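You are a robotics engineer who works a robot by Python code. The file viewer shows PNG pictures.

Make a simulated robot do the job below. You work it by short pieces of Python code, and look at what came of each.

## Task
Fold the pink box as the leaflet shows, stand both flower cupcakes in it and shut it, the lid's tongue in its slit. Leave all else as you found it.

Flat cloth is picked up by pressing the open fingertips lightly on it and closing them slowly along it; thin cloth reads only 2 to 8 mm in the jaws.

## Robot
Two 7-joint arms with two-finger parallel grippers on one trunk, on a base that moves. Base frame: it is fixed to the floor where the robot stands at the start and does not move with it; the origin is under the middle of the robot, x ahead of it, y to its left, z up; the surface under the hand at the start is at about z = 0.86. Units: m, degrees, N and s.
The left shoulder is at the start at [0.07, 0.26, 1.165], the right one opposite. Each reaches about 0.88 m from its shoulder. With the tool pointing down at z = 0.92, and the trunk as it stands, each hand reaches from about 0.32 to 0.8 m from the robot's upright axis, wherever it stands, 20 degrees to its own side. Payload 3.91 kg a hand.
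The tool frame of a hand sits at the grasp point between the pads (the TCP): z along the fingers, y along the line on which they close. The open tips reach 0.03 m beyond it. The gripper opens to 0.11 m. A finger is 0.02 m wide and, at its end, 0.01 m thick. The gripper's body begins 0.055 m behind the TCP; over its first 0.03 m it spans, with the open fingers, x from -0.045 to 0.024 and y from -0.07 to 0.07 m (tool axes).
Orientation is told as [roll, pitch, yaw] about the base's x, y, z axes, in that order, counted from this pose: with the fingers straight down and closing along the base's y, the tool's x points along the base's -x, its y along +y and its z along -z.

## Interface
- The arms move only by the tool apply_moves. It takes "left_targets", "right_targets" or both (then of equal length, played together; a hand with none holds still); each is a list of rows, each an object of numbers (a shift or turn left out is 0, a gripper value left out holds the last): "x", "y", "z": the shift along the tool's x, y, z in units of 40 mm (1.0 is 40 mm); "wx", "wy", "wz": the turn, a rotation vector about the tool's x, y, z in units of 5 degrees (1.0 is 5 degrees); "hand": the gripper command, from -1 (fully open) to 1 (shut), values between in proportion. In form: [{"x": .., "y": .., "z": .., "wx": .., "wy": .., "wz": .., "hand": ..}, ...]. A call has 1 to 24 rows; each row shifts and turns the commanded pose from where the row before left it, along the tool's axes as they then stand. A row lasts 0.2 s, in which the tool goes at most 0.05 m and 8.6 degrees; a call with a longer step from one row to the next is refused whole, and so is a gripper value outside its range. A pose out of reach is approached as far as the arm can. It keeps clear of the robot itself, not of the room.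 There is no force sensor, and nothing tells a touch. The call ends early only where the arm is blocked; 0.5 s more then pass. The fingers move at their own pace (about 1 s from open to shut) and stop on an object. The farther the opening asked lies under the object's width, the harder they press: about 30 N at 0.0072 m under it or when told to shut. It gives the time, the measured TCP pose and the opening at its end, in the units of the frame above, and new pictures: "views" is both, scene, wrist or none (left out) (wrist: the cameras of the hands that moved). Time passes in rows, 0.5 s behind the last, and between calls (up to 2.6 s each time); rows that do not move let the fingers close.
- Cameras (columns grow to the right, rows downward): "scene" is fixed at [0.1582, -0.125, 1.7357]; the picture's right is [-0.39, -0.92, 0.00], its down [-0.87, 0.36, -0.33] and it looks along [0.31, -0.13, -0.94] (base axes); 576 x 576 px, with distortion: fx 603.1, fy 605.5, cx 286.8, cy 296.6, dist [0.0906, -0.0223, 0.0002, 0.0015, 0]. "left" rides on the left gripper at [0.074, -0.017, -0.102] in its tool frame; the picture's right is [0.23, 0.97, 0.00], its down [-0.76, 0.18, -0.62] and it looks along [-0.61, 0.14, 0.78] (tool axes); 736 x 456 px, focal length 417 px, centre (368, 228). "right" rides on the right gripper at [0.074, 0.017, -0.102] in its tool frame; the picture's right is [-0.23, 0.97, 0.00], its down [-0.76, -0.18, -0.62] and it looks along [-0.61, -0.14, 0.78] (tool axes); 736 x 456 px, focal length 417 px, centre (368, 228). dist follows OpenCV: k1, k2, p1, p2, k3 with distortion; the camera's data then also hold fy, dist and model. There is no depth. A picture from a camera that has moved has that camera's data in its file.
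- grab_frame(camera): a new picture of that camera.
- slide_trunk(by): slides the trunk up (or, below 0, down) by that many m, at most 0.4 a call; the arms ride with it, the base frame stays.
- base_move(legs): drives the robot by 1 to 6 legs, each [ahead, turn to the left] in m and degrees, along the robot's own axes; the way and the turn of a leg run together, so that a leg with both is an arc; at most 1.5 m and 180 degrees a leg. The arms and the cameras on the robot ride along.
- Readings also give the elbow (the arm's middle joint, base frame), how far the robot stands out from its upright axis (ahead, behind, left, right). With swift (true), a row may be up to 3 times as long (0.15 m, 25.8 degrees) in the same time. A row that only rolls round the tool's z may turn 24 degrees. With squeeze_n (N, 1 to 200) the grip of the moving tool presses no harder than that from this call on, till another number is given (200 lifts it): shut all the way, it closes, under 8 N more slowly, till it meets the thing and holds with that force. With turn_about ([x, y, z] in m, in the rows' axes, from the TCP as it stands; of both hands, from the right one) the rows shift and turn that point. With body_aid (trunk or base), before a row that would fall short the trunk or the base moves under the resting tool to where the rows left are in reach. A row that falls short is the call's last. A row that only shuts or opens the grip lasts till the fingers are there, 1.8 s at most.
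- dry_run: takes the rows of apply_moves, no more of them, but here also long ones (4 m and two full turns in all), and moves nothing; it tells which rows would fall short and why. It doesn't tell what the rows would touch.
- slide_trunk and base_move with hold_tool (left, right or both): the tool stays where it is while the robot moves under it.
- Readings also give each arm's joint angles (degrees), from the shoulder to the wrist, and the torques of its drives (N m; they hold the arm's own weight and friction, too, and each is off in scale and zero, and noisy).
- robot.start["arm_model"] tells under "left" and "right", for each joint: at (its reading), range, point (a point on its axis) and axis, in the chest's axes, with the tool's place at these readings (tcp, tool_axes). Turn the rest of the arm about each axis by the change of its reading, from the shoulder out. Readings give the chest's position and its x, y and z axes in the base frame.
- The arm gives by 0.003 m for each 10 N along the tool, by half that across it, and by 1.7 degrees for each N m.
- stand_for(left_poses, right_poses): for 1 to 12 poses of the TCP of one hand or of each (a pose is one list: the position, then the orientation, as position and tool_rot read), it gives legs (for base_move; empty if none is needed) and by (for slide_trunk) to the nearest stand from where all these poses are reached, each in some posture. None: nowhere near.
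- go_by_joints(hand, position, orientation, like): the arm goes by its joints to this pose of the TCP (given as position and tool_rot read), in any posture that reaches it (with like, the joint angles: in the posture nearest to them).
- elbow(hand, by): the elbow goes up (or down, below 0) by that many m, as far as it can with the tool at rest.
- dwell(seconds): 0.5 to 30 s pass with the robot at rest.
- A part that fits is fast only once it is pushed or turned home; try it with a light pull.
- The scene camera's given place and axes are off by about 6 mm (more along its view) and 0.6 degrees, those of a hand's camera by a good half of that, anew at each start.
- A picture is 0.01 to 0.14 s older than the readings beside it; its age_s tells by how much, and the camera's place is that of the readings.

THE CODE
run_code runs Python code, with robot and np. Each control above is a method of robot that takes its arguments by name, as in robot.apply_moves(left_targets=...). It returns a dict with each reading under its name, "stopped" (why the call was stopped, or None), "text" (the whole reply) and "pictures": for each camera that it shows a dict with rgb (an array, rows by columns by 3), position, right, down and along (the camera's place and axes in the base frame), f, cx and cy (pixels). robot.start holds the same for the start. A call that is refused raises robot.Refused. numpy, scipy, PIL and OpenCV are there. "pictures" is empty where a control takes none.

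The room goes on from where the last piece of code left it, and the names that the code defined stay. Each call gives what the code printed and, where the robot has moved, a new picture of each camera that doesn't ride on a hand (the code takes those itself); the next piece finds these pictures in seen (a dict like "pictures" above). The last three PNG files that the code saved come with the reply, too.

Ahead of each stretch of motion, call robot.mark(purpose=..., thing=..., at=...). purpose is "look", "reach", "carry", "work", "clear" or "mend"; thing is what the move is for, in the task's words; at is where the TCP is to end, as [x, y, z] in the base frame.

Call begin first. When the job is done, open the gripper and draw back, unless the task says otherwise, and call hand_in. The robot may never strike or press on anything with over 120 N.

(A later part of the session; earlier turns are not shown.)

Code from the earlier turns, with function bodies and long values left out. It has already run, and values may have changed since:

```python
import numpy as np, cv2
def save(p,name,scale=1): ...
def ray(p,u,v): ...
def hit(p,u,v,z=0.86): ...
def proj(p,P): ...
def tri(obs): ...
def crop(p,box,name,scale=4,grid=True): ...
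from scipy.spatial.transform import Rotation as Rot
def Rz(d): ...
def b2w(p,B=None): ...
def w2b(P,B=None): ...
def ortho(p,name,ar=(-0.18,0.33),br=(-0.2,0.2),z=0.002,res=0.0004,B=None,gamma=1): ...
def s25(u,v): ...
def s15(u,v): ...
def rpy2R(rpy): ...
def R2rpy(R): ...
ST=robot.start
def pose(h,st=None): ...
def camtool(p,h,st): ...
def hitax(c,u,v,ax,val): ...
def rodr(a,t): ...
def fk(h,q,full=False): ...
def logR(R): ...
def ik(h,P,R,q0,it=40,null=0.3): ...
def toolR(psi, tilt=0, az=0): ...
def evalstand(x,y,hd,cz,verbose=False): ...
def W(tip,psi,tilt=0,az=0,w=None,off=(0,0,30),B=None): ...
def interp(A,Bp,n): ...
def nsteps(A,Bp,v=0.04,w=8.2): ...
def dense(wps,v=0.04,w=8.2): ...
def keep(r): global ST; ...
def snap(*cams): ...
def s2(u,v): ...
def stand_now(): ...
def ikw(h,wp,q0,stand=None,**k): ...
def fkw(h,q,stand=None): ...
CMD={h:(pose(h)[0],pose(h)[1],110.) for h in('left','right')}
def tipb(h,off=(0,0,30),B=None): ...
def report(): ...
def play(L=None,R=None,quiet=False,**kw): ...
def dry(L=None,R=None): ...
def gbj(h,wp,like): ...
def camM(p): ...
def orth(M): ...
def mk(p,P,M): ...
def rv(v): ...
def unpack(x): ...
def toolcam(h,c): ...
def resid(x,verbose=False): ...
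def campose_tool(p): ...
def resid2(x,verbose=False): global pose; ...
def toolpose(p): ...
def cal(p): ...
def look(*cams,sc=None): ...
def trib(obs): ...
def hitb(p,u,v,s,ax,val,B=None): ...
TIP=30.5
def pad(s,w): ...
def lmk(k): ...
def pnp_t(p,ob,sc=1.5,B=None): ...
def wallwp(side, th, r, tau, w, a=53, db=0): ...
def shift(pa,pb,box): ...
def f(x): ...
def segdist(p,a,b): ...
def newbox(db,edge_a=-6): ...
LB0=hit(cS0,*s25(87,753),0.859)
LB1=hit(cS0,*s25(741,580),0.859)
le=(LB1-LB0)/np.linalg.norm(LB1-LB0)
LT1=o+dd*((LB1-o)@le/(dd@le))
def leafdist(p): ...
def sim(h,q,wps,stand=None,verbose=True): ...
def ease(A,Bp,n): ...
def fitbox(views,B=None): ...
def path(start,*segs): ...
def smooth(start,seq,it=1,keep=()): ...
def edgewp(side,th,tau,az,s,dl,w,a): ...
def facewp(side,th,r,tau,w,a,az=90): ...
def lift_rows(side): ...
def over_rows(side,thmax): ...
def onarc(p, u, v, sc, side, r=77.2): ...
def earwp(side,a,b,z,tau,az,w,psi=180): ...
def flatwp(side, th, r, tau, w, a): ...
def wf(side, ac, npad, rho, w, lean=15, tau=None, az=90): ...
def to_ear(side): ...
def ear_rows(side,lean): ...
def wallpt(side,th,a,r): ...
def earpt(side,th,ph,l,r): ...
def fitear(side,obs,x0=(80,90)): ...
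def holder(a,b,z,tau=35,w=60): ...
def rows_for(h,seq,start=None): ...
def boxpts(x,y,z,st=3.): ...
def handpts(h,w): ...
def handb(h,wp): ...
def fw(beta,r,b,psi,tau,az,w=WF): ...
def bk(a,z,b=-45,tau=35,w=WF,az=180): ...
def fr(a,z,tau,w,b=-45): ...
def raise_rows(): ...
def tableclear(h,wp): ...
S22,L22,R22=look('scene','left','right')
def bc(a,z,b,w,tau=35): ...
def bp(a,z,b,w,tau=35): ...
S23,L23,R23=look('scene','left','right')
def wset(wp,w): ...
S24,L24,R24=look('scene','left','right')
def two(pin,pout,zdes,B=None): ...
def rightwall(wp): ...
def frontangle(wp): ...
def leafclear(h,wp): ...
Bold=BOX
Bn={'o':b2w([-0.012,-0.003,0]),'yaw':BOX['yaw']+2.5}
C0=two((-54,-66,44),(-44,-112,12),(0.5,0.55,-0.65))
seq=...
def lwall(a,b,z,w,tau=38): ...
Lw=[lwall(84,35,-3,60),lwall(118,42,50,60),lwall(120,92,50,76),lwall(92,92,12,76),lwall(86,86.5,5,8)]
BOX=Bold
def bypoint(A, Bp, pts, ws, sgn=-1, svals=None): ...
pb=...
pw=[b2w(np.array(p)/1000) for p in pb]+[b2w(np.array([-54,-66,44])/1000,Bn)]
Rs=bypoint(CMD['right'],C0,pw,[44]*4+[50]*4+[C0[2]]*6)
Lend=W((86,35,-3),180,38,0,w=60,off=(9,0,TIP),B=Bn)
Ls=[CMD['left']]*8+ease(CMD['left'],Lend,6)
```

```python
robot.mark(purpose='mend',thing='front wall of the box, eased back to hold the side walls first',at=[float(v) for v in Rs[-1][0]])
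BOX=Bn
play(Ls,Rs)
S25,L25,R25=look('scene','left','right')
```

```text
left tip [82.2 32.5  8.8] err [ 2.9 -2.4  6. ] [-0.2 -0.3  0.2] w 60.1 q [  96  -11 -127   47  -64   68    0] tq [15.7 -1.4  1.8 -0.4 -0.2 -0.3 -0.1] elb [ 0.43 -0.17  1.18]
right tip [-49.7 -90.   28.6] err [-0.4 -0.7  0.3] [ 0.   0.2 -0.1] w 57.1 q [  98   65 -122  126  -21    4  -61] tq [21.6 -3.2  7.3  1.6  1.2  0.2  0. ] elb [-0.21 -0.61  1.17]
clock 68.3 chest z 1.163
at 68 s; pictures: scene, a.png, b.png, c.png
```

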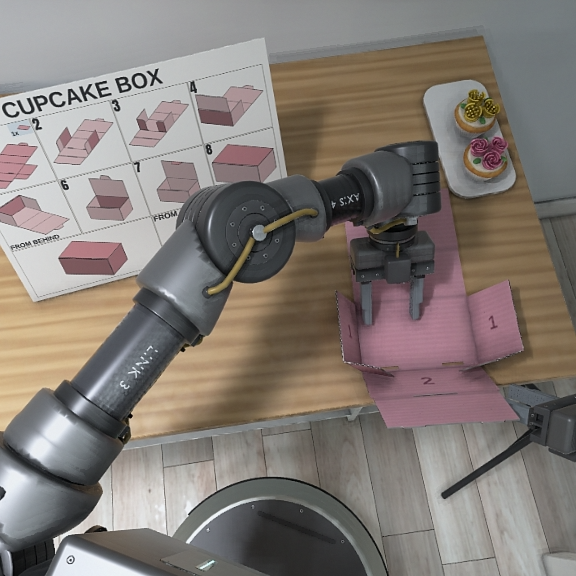

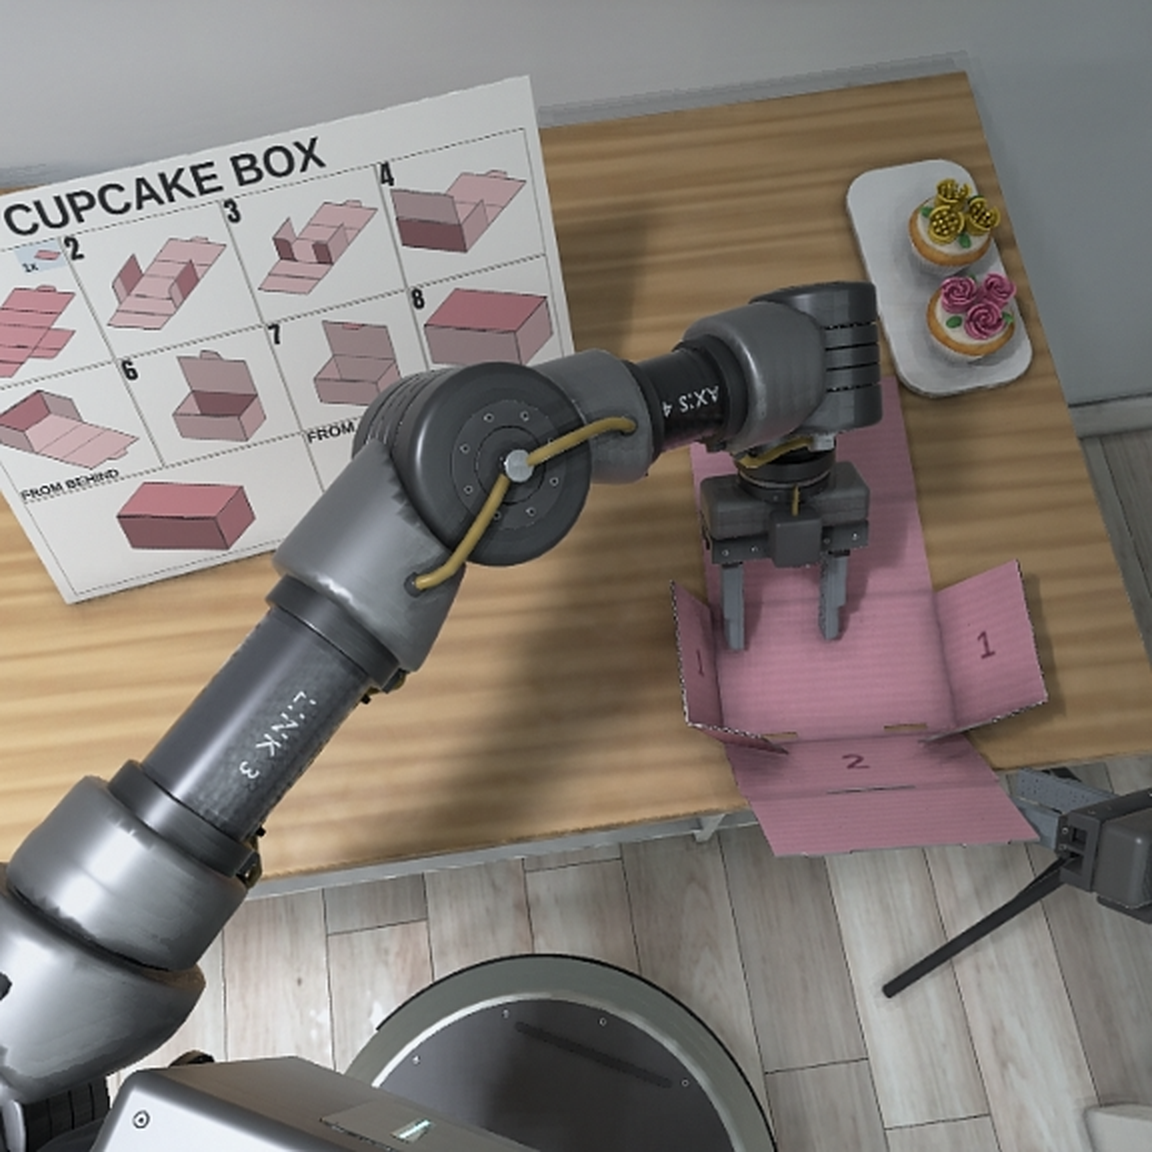

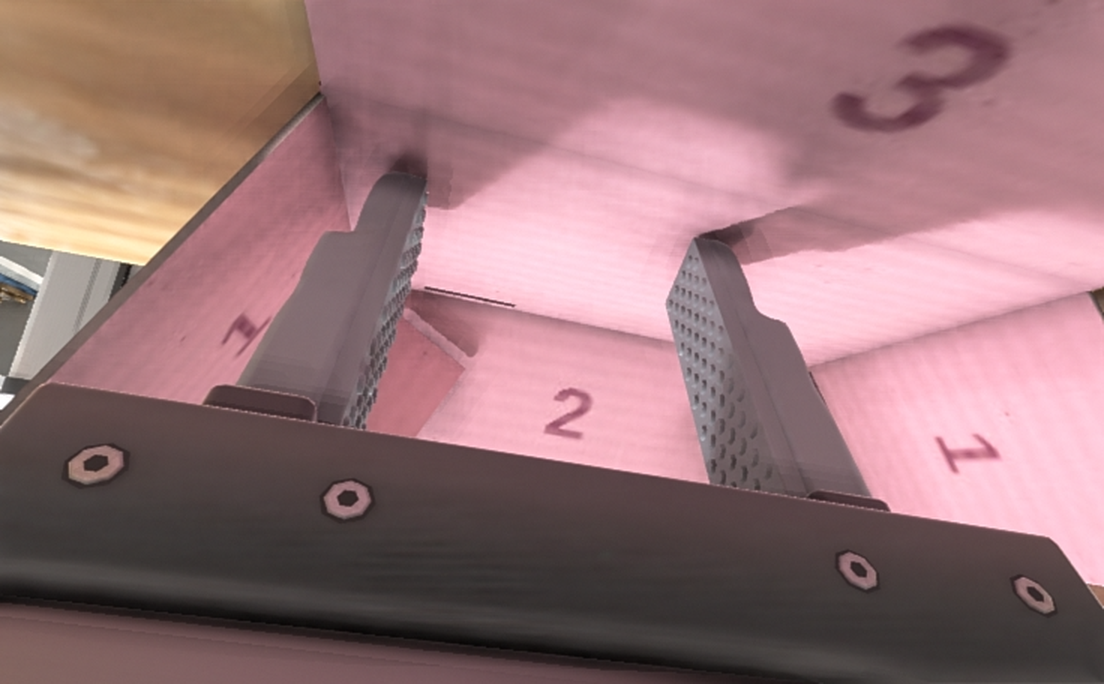

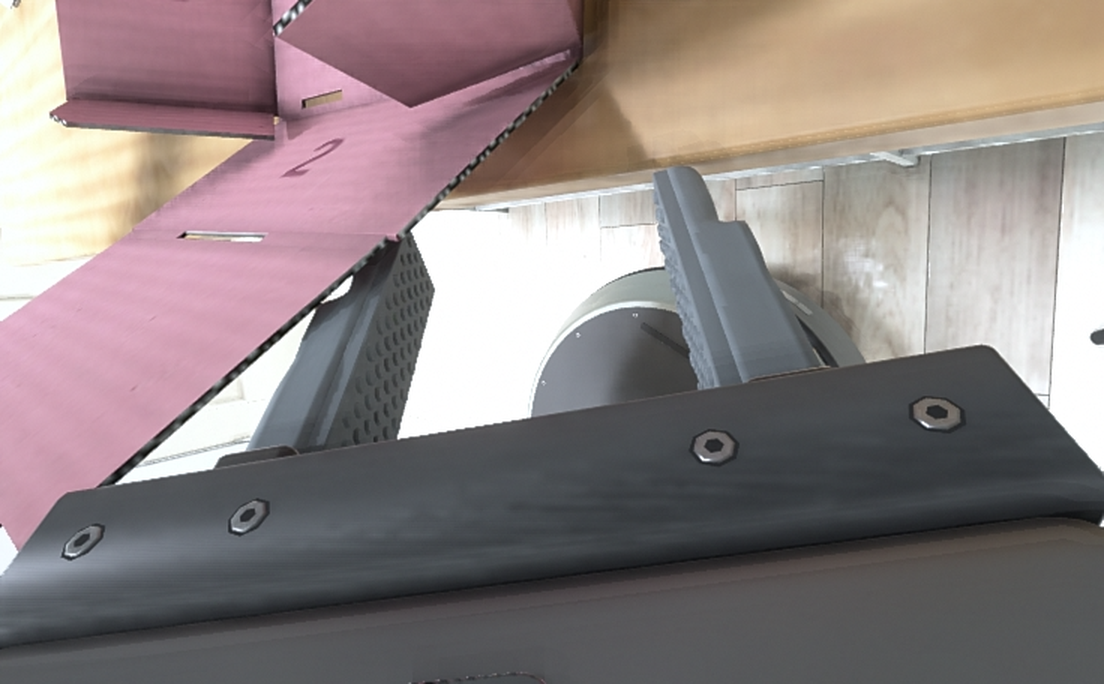

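```python
BOX=fitbox([(S25,2,dict(backR=(934,594),lidR=(895,377),slotOR=(928,725),slotIR=(885,728))),(L25,1.5,dict(backL=(319,94),backR=(1091,293),slotOL=(425,289),slotIL=(515,305))),(R25,1.5,dict(slotOL=(303,104),slotIL=(341,95)))])
print('R wall',onarc(S25,1018,560,2,-1)[0],onarc(S25,1046,700,2,-1)[0])
print('L wall',onarc(S25,671,583,2,1)[0],onarc(S25,689,724,2,1)[0])
fitear(1,[(S25,2,(689,724),(0,76)),(L25,1.5,(466,367),(49.3,2.2)),(R25,1.5,(274,138),(49.3,2.2))],(65,70))
fitear(-1,[(S25,2,(1046,700),(0,76)),(R25,1.5,(412,106),(49.3,2.2)),(R25,1.5,(275,34),(49.3,66.8))],(65,70))
for uv,b in(((400,238),-86.4),((100,487),-81.5)):
    X=hitb(R25,*uv,1.5,1,b);print(X,np.degrees(np.arctan2(X[2]-1,-(X[0]+.5))))
for uv,b in(((1037,840),-80.2),((776,856),80.2)):
    X=hitb(S25,*uv,2,1,b);print(X)
print(frontangle((*toolpose(R25),57)))
print('L',tipb('left',(9,0,TIP)))
```

```text
shift in old frame [3.2 1.3 0. ] dyaw -2.58 rms 0.87 {'o': array([ 0.2714, -0.3771,  0.8589]), 'yaw': np.float64(-18.8323941238772)} [-0.   0.  -0.   1.6  0.2 -0.6 -0.5 -0.3 -2.1]
R wall (57.1, array([ 106.3, -128.4,   65.7])) (58.2, array([   2.9, -127.2,   66.5]))
L wall (63.0, array([105.2, 121.5,  69.7])) (65.0, array([  1.2, 119.2,  70.8]))
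wall, ear [63.3 73.6] [-1.2  0.2 -3.2  0.2  2.8 -1.2]
wall, ear [60.7 73.9] [-2.2  1.1  5.9 -1.2  2.2 -0.9]
[-49.8 -86.4  62.6] 51.32885053871181
[-89.8 -81.5 117.9] 52.62376262382556
[-97.1 -80.2 124.4]
[-97.4  80.2 126.1]
{'f-': (49.7, 103, -82)}
L [84.344  34.9641  2.9308]
at 68 s; pictures: none, as the robot has not moved
```

```python
Ls=[lwall(92,36,12,60),lwall(126,47,36,60),lwall(130,70,40,82),lwall(126,87,38,82),lwall(104,87,18,82),lwall(86,87,7,82),lwall(86,87,6,50),lwall(86,87,6,20),lwall(86,86.8,5,6),lwall(86,86.8,3.5,6),lwall(86,86.8,-1.5,6),lwall(86,86.8,-2,0),lwall(86,86.8,-2,0)]
print([leafclear('left',wp)[0] for wp in Ls])
dry(Ls)
robot.mark(purpose='work',thing='left side wall of the box, held upright',at=[float(v) for v in Ls[-1][0]])
play(Ls)
S26,L26,R26=look('scene','left','right')
```

```text
[103, 93, 71, 54, 53, 55, 55, 55, 55, 54, 53, 53, 53]
every row is in reach
left tip [80.  86.9  8.6] err [0.9 0.1 4.6] [-0.   0.1  0. ] w 1.3 q [  99   -2 -125   62  -59   62    3] tq [17.2 -0.4  1.5 -2.4  0.1 -1.2 -0.1] elb [ 0.48 -0.14  1.2 ]
right tip [-49.  -93.2  28.8] err [-0.7 -0.3  0.5] [-0.1  0.1 -0.2] w 57.1 q [  98   65 -122  126  -21    4  -60] tq [21.3 -2.6  6.9  2.   1.2  0.2 -0. ] elb [-0.21 -0.61  1.17]
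clock 71.8 chest z 1.1636
at 72 s; pictures: scene, a.png, b.png, c.png
```

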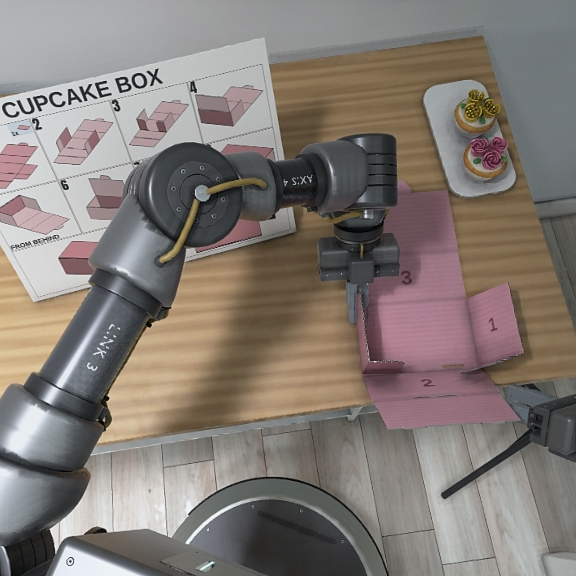

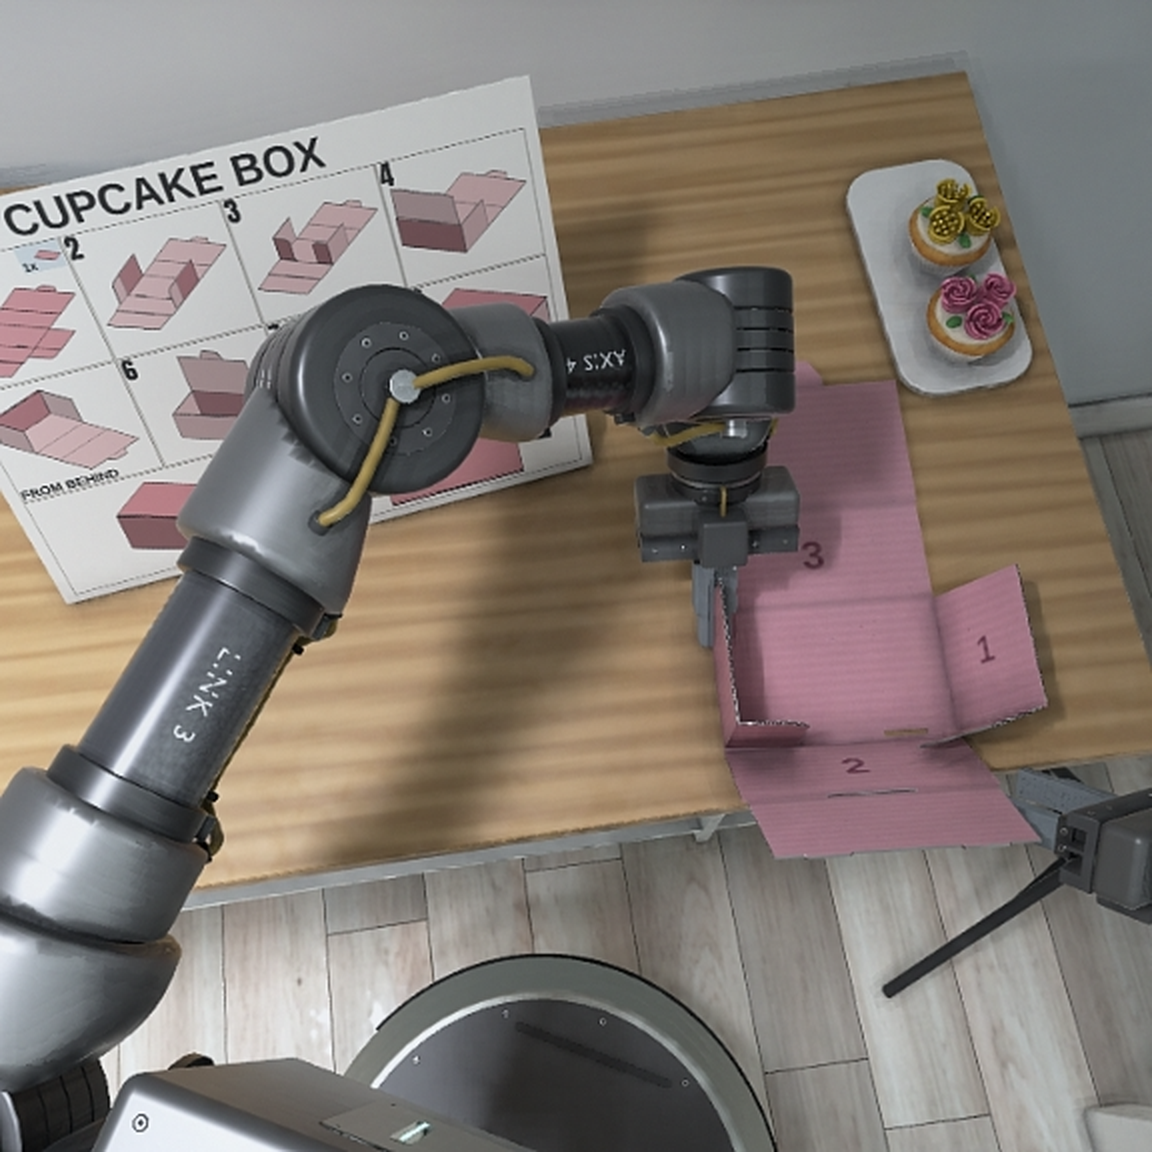

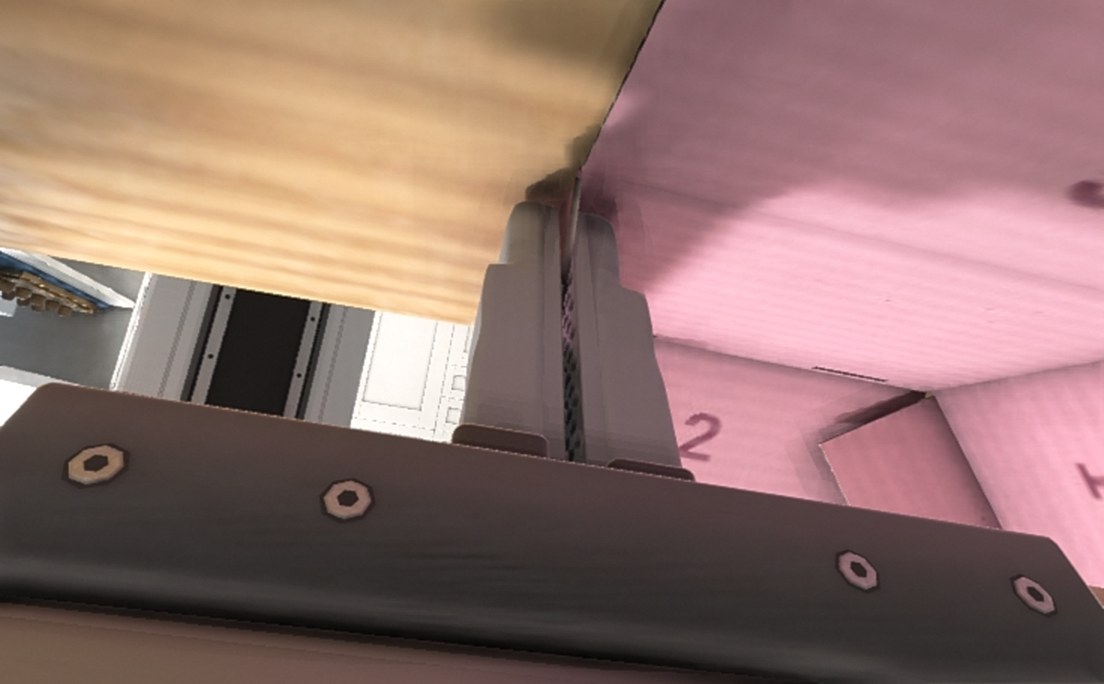

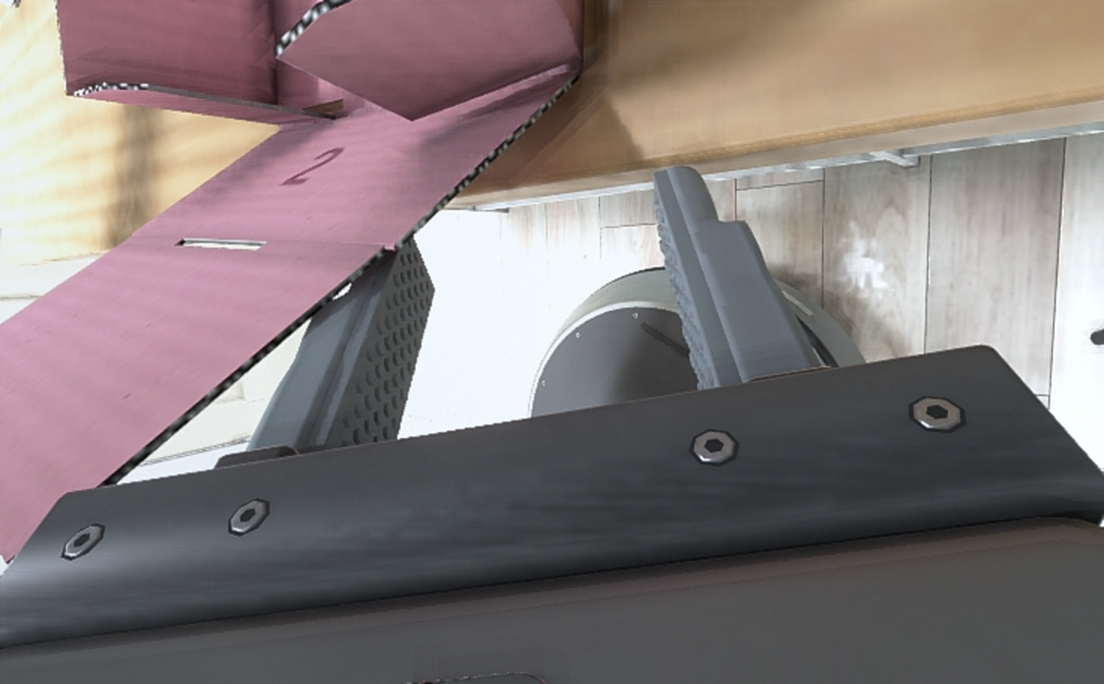

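```python
BOX=fitbox([(S26,2,{'backR':(934,598),'lidR':(894,380),'slotOR':(929,731),'slotIR':(885,733),(-1.5,86.4,0):(725,747)}),(L26,1.5,dict(slotIR=(812,368),slotOR=(886,380),notchR=(932,393)))])
print('L',tipb('left',(9,0,TIP)),'R wall',onarc(S26,1017,564,2,-1)[0],'L wall',onarc(S26,738,722,2,1)[0])
def twow(pin,pout,zdes,w,anchor='out'):
    # as two(), with a fixed opening; keeps the outer (or inner) pad tip where it is asked
    P,R,_=two(pin,pout,zdes);X=b2w(np.array(pout if anchor=='out' else pin,float)/1000)
    return (X-R@np.array([0,w/2 if anchor=='out' else -w/2,TIP])/1000,R,w)
seq=[twow((-40,-66,58),(-26,-124,22),(0.46,0.55,-0.7),68,'in'),twow((-25,-64,68),(-8,-129,34),(0.43,0.5,-0.75),76,'in'),twow((-14,-60,72),(10,-128,40),(0.4,0.5,-0.75),76,'in'),twow((-13,-44,77),(10,-109,44),(0.38,0.5,-0.77),76),twow((-12.5,-32,80),(10,-97,47),(0.36,0.5,-0.78),76),twow((-12.5,-26,83),(10,-90,49),(0.36,0.5,-0.78),76)]
for wp in seq: print('w %.0f'%wp[2],frontangle(wp),rightwall(wp),tableclear('right',wp)[0])
Rs=dense([CMD['right']]+seq,0.03,8.4);print(len(Rs))
dry(None,Rs)
robot.mark(purpose='work',thing='front wall and right side wall of the box',at=[float(v) for v in Rs[-1][0]])
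play(None,Rs)
S27,L27,R27=look('scene','left','right')
```

```text
shift in old frame [-3.7  0.7  0. ] dyaw 0.19 rms 1.05 {'o': array([ 0.2681, -0.3752,  0.8589]), 'yaw': np.float64(-18.64115278213996)} [-0.1  0.1 -0.   0.4 -1.  -1.1]
L [90.8276 85.9084  2.6119] R wall (57.4, array([ 106.6, -128.1,   65.9])) L wall (90.5, array([ 2.7, 85.8, 78.1]))
w 68 {'f-': (63.8, 73, -61)} {} 15.8
w 76 {'f-': (77.6, 73, -64)} {'f+': (40.9, 57, 0)} 25.7
w 76 {'f-': (86.3, 76, -59)} {'f+': (51.3, 76, 9)} 33.3
w 76 {'f-': (87.4, 80, -43), 'body': (80.6, 158, -80)} {'f+': (65.5, 52, 18)} 36.2
w 76 {'f-': (87.9, 83, -31), 'body': (82.9, 154, -81)} {'f+': (79.1, 51, 18)} 39.4
w 76 {'f-': (87.9, 86, -25), 'body': (83.7, 153, -81)} {'f+': (87.0, 52, 18)} 41.3
6
every row is in reach
left tip [84.  85.8  8.6] err [ 0.8 -0.   4.6] [0.  0.1 0.1] w 1.3 q [  98   -2 -125   62  -59   62    3] tq [17.1  0.6  2.  -1.6  0.1 -1.3 -0. ] elb [ 0.48 -0.14  1.2 ]
right tip [ -0.3 -58.4  66.4] err [ 0.9 -0.2 -0.1] [ 0.  -0.4 -0.1] w 76.4 q [ 106   50 -117  122  -32    7  -53] tq [25.5 -4.2  7.5 -0.3  1.2  0.1 -0. ] elb [-0.11 -0.61  1.22]
clock 74.1 chest z 1.1646
at 74 s; pictures: scene, a.png, b.png, c.png
```

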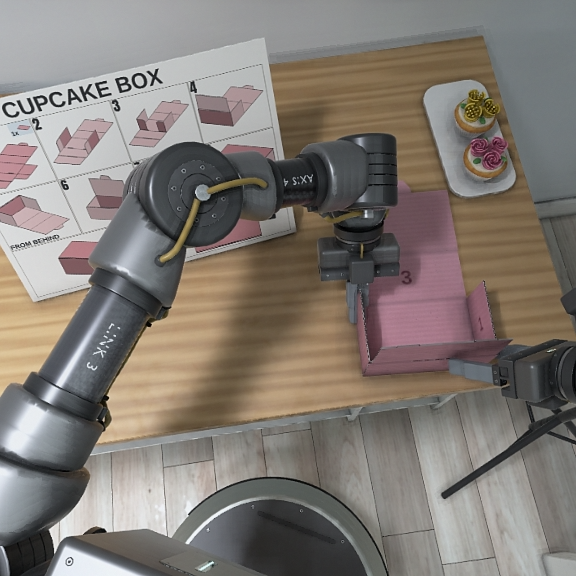

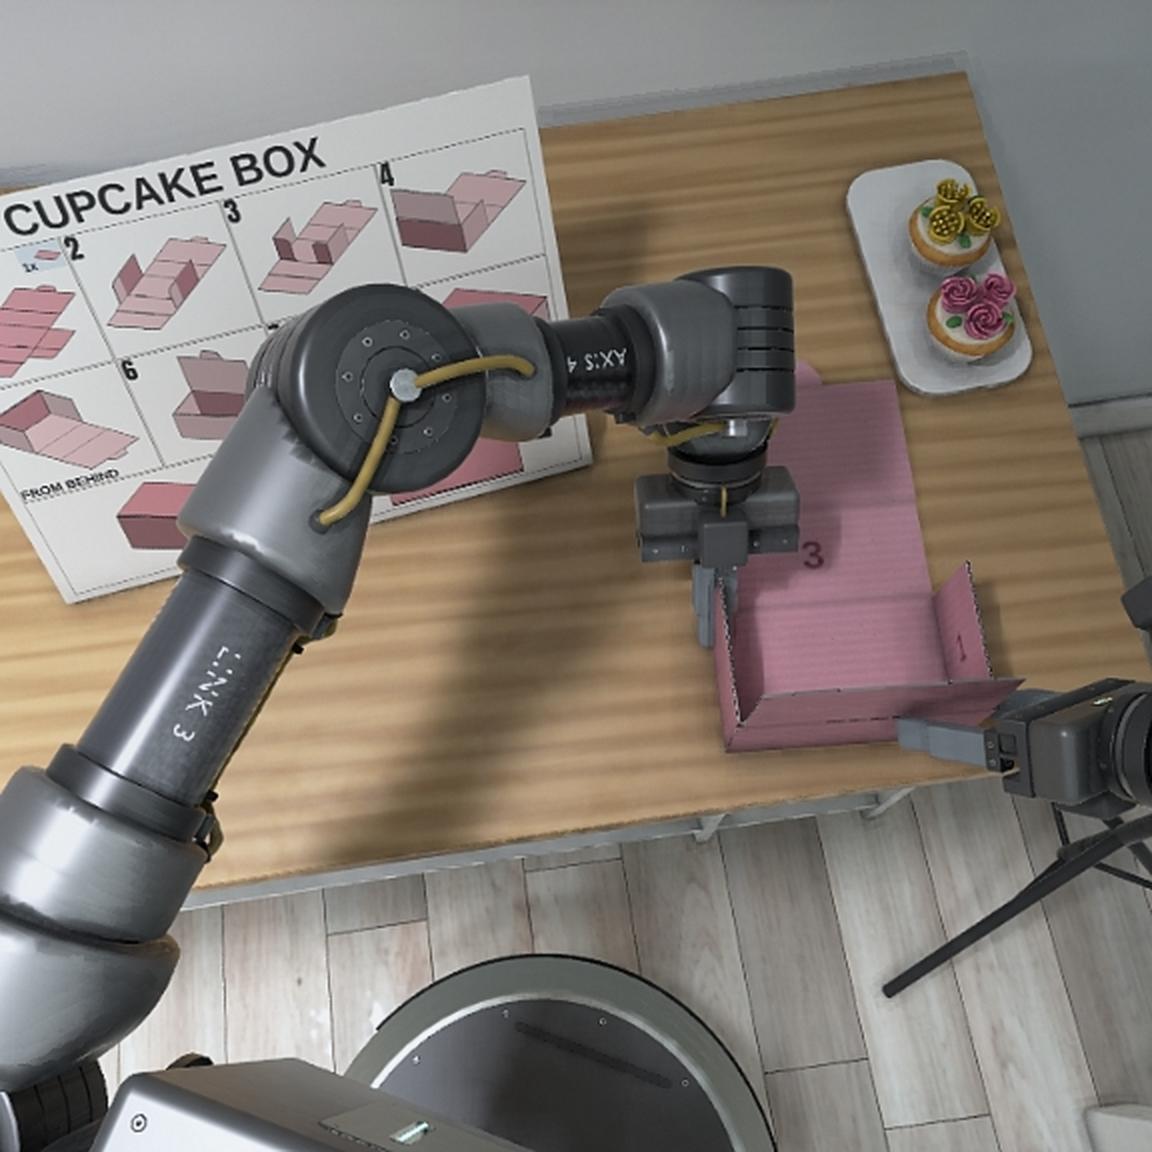

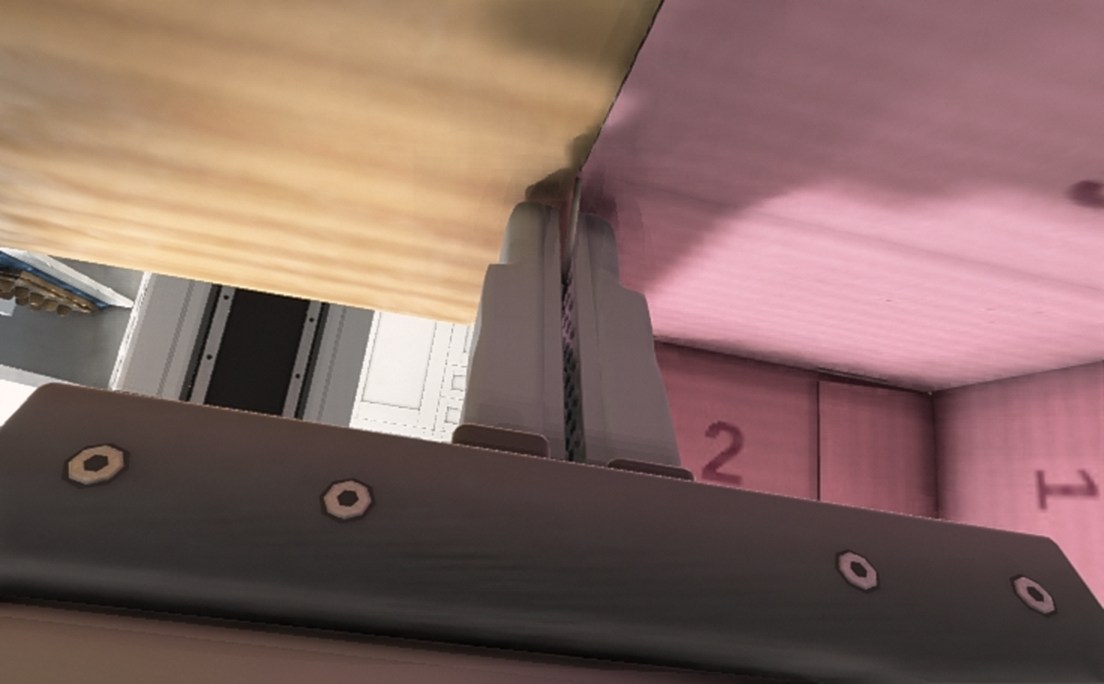

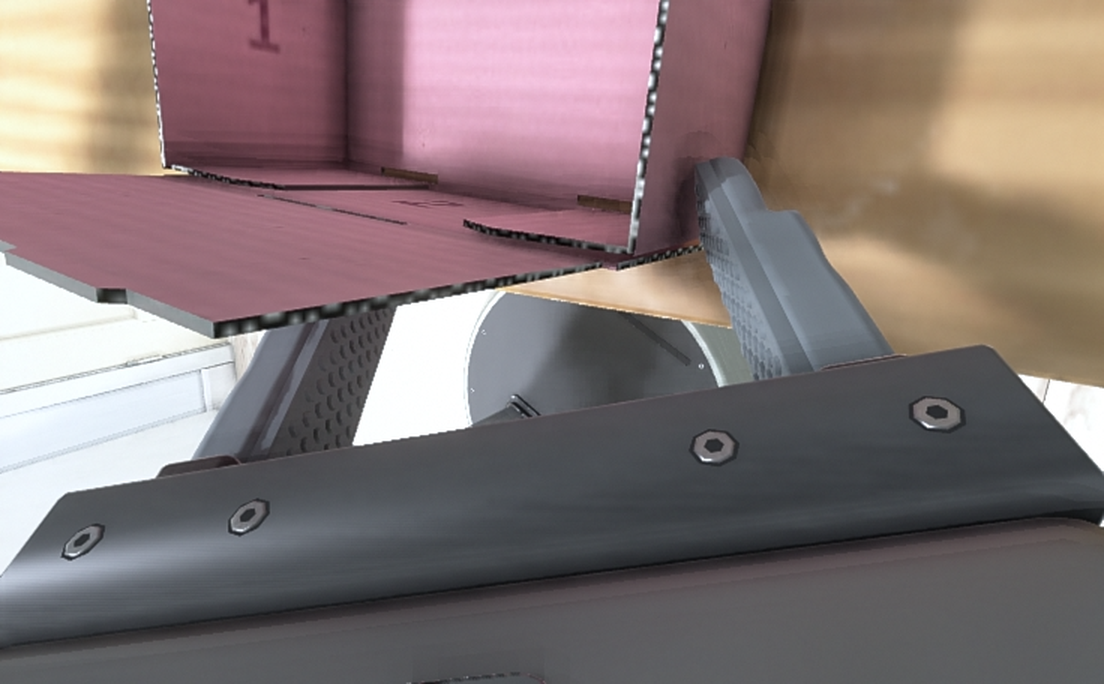

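```python
print('R wall',onarc(S27,968,562,2,-1)[0],onarc(R27,633,250,1.5,-1)[0],'front',hitb(R27,615,268,1.5,1,-86.4))
seq=[twow((-12,-28,102),(10,-89.5,60),(0.36,0.55,-0.74),76),twow((-10,-34,120),(11,-89.5,69),(0.35,0.6,-0.72),76),twow((2,-34,118),(21,-89.5,68),(0.33,0.6,-0.73),76),twow((15,-33,113),(31,-89.5,63),(0.31,0.6,-0.74),76),twow((27,-32,106),(40,-89.5,57),(0.29,0.58,-0.76),76),twow((38,-31,98),(48,-89.5,51),(0.27,0.56,-0.78),76)]
for wp in seq:
    X=handb('right',wp)['f-'];an=np.degrees(np.arctan2(X[:,0]-3,X[:,2]-82));i=an.argmax();print('gamma %.0f r %.0f'%(an[i],np.hypot(X[i,0]-3,X[i,2]-82)),rightwall(wp))
Rs=dense([CMD['right']]+seq,0.03,8.4)
robot.mark(purpose='work',thing='inner wall of the box',at=[float(v) for v in Rs[-1][0]])
play(None,Rs)
S28,L28,R28=look('scene','left','right')
```

```text
R wall (87.7, array([106.4, -89.6,  78. ])) (87.7, array([  1.5, -89.6,  78. ])) front [ -2.7 -86.4  78.7]
gamma -13 r 24 {'f+': (87.4, 63, 18)}
gamma -5 r 41 {'f+': (87.6, 63, 1)}
gamma 12 r 40 {'f+': (87.6, 63, 11)}
gamma 33 r 40 {'f+': (87.5, 58, 21)}
gamma 51 r 43 {'f+': (87.4, 52, 30)}
gamma 67 r 48 {'f+': (87.1, 47, 38)}
left tip [84.1 85.7  8.6] err [ 0.9 -0.1  4.6] [0.1 0.1 0.3] w 1.2 q [  98   -2 -125   62  -59   61    3] tq [17.3  0.   1.7 -2.4  0.3 -1.3 -0.2] elb [ 0.48 -0.14  1.2 ]
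right tip [ 43.  -59.9  74.9] err [ 0.1  0.5 -0.1] [ 0.1 -0.2 -0. ] w 76.5 q [ 104   44 -116  108  -31   23  -44] tq [28.5 -3.7  7.5 -0.4  1.2  0.  -0. ] elb [-0.08 -0.61  1.22]
clock 76.0 chest z 1.167
at 76 s; pictures: scene, a.png, b.png, c.png
```

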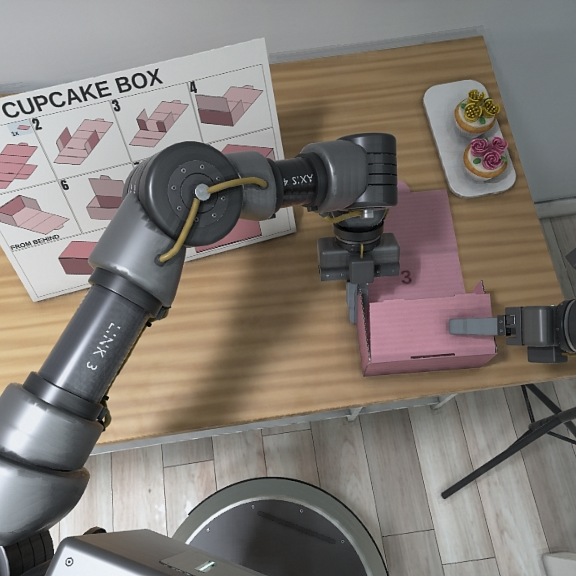

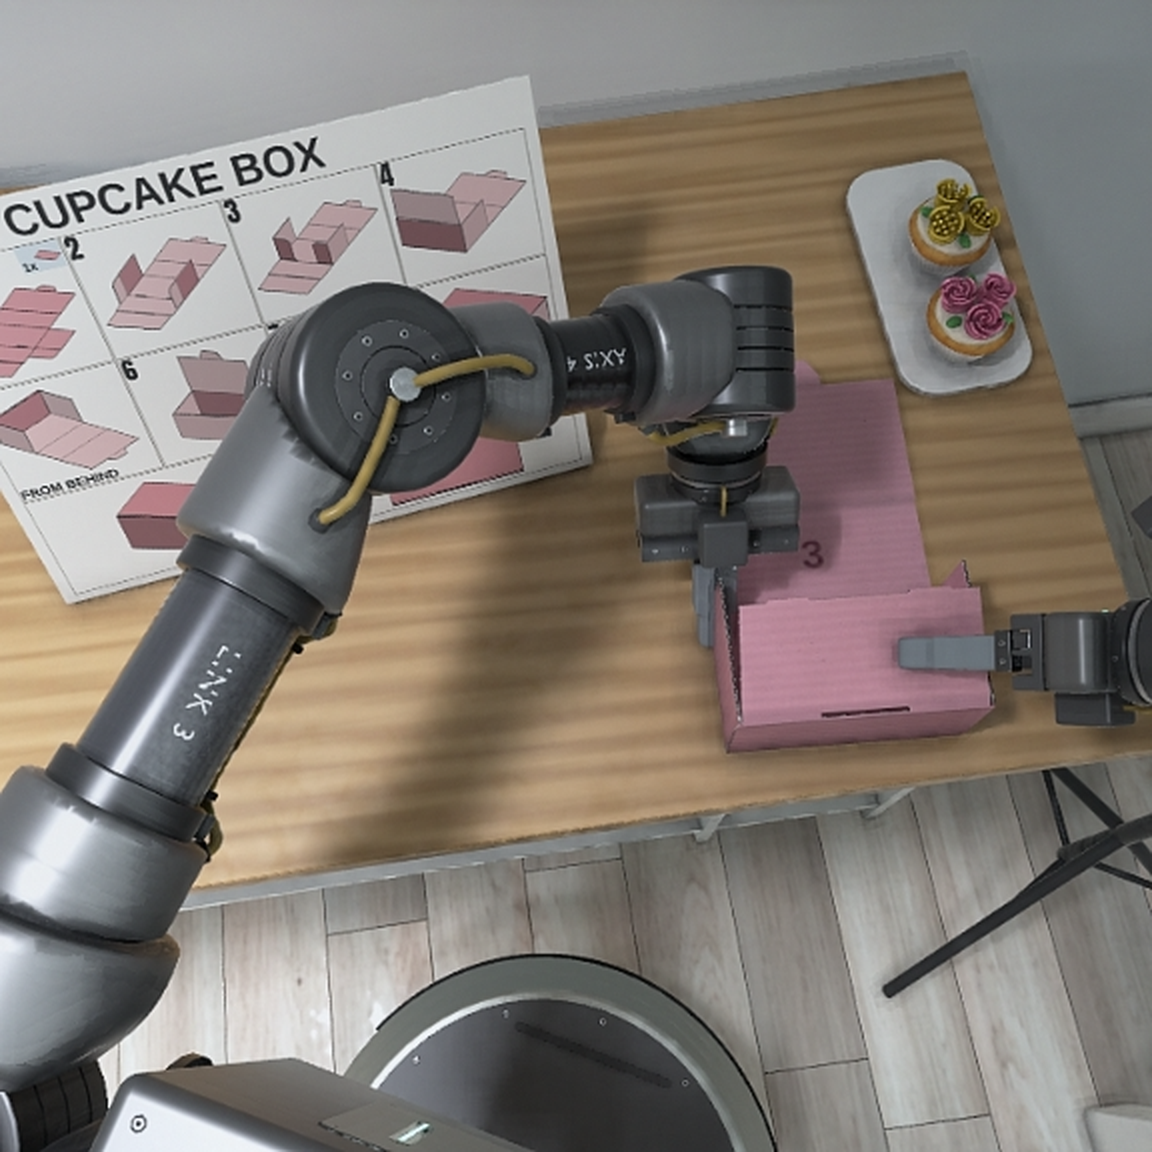

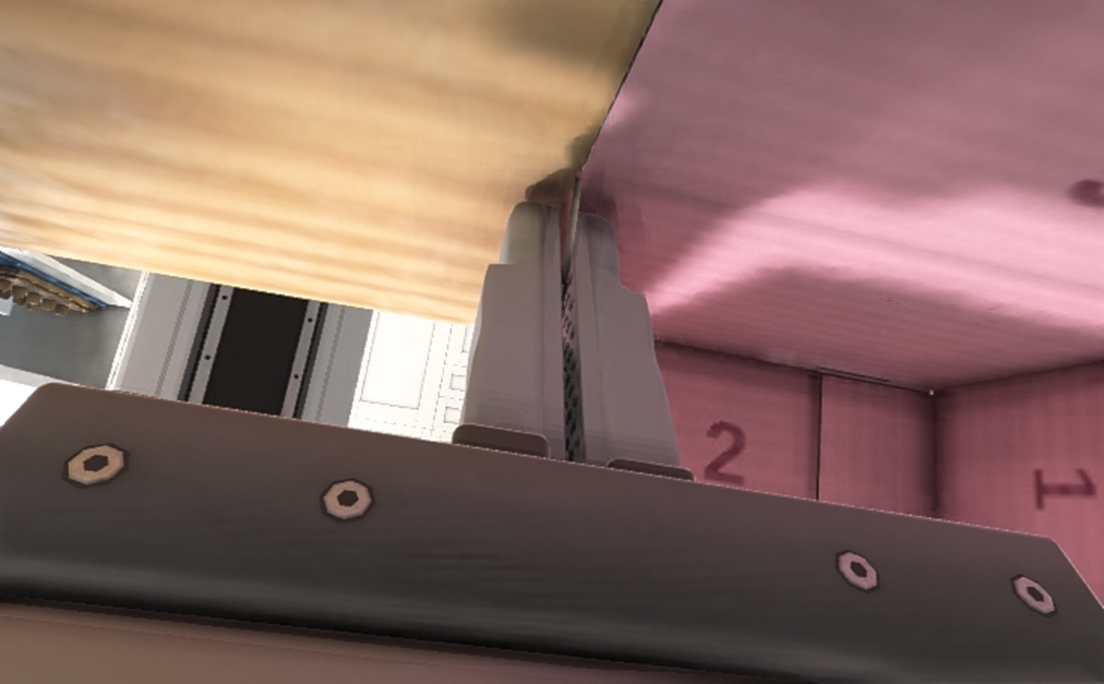

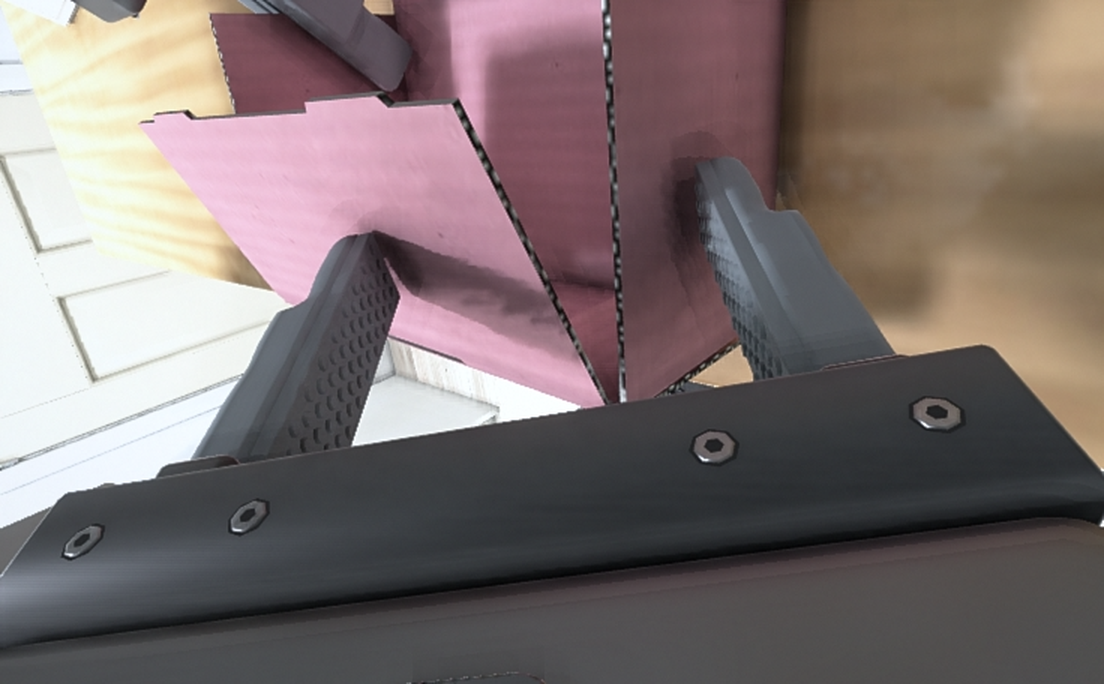

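```python
S29,L29,R29=look('scene','left','right')
report()
import inspect
```

```text
left tip [84.1 85.7  8.6] err [ 0.9 -0.1  4.6] [0.1 0.1 0.3] w 1.2 q [  98   -2 -125   62  -59   61    3] tq [17.3  0.   1.7 -2.4  0.3 -1.3 -0.2] elb [ 0.48 -0.14  1.2 ]
right tip [ 43.  -59.9  74.9] err [ 0.1  0.5 -0.1] [ 0.1 -0.2 -0. ] w 76.5 q [ 104   44 -116  108  -31   23  -44] tq [28.5 -3.7  7.5 -0.4  1.2  0.  -0. ] elb [-0.08 -0.61  1.22]
clock 76.0 chest z 1.167
at 76 s; pictures: a.png, b.png, c.png
```

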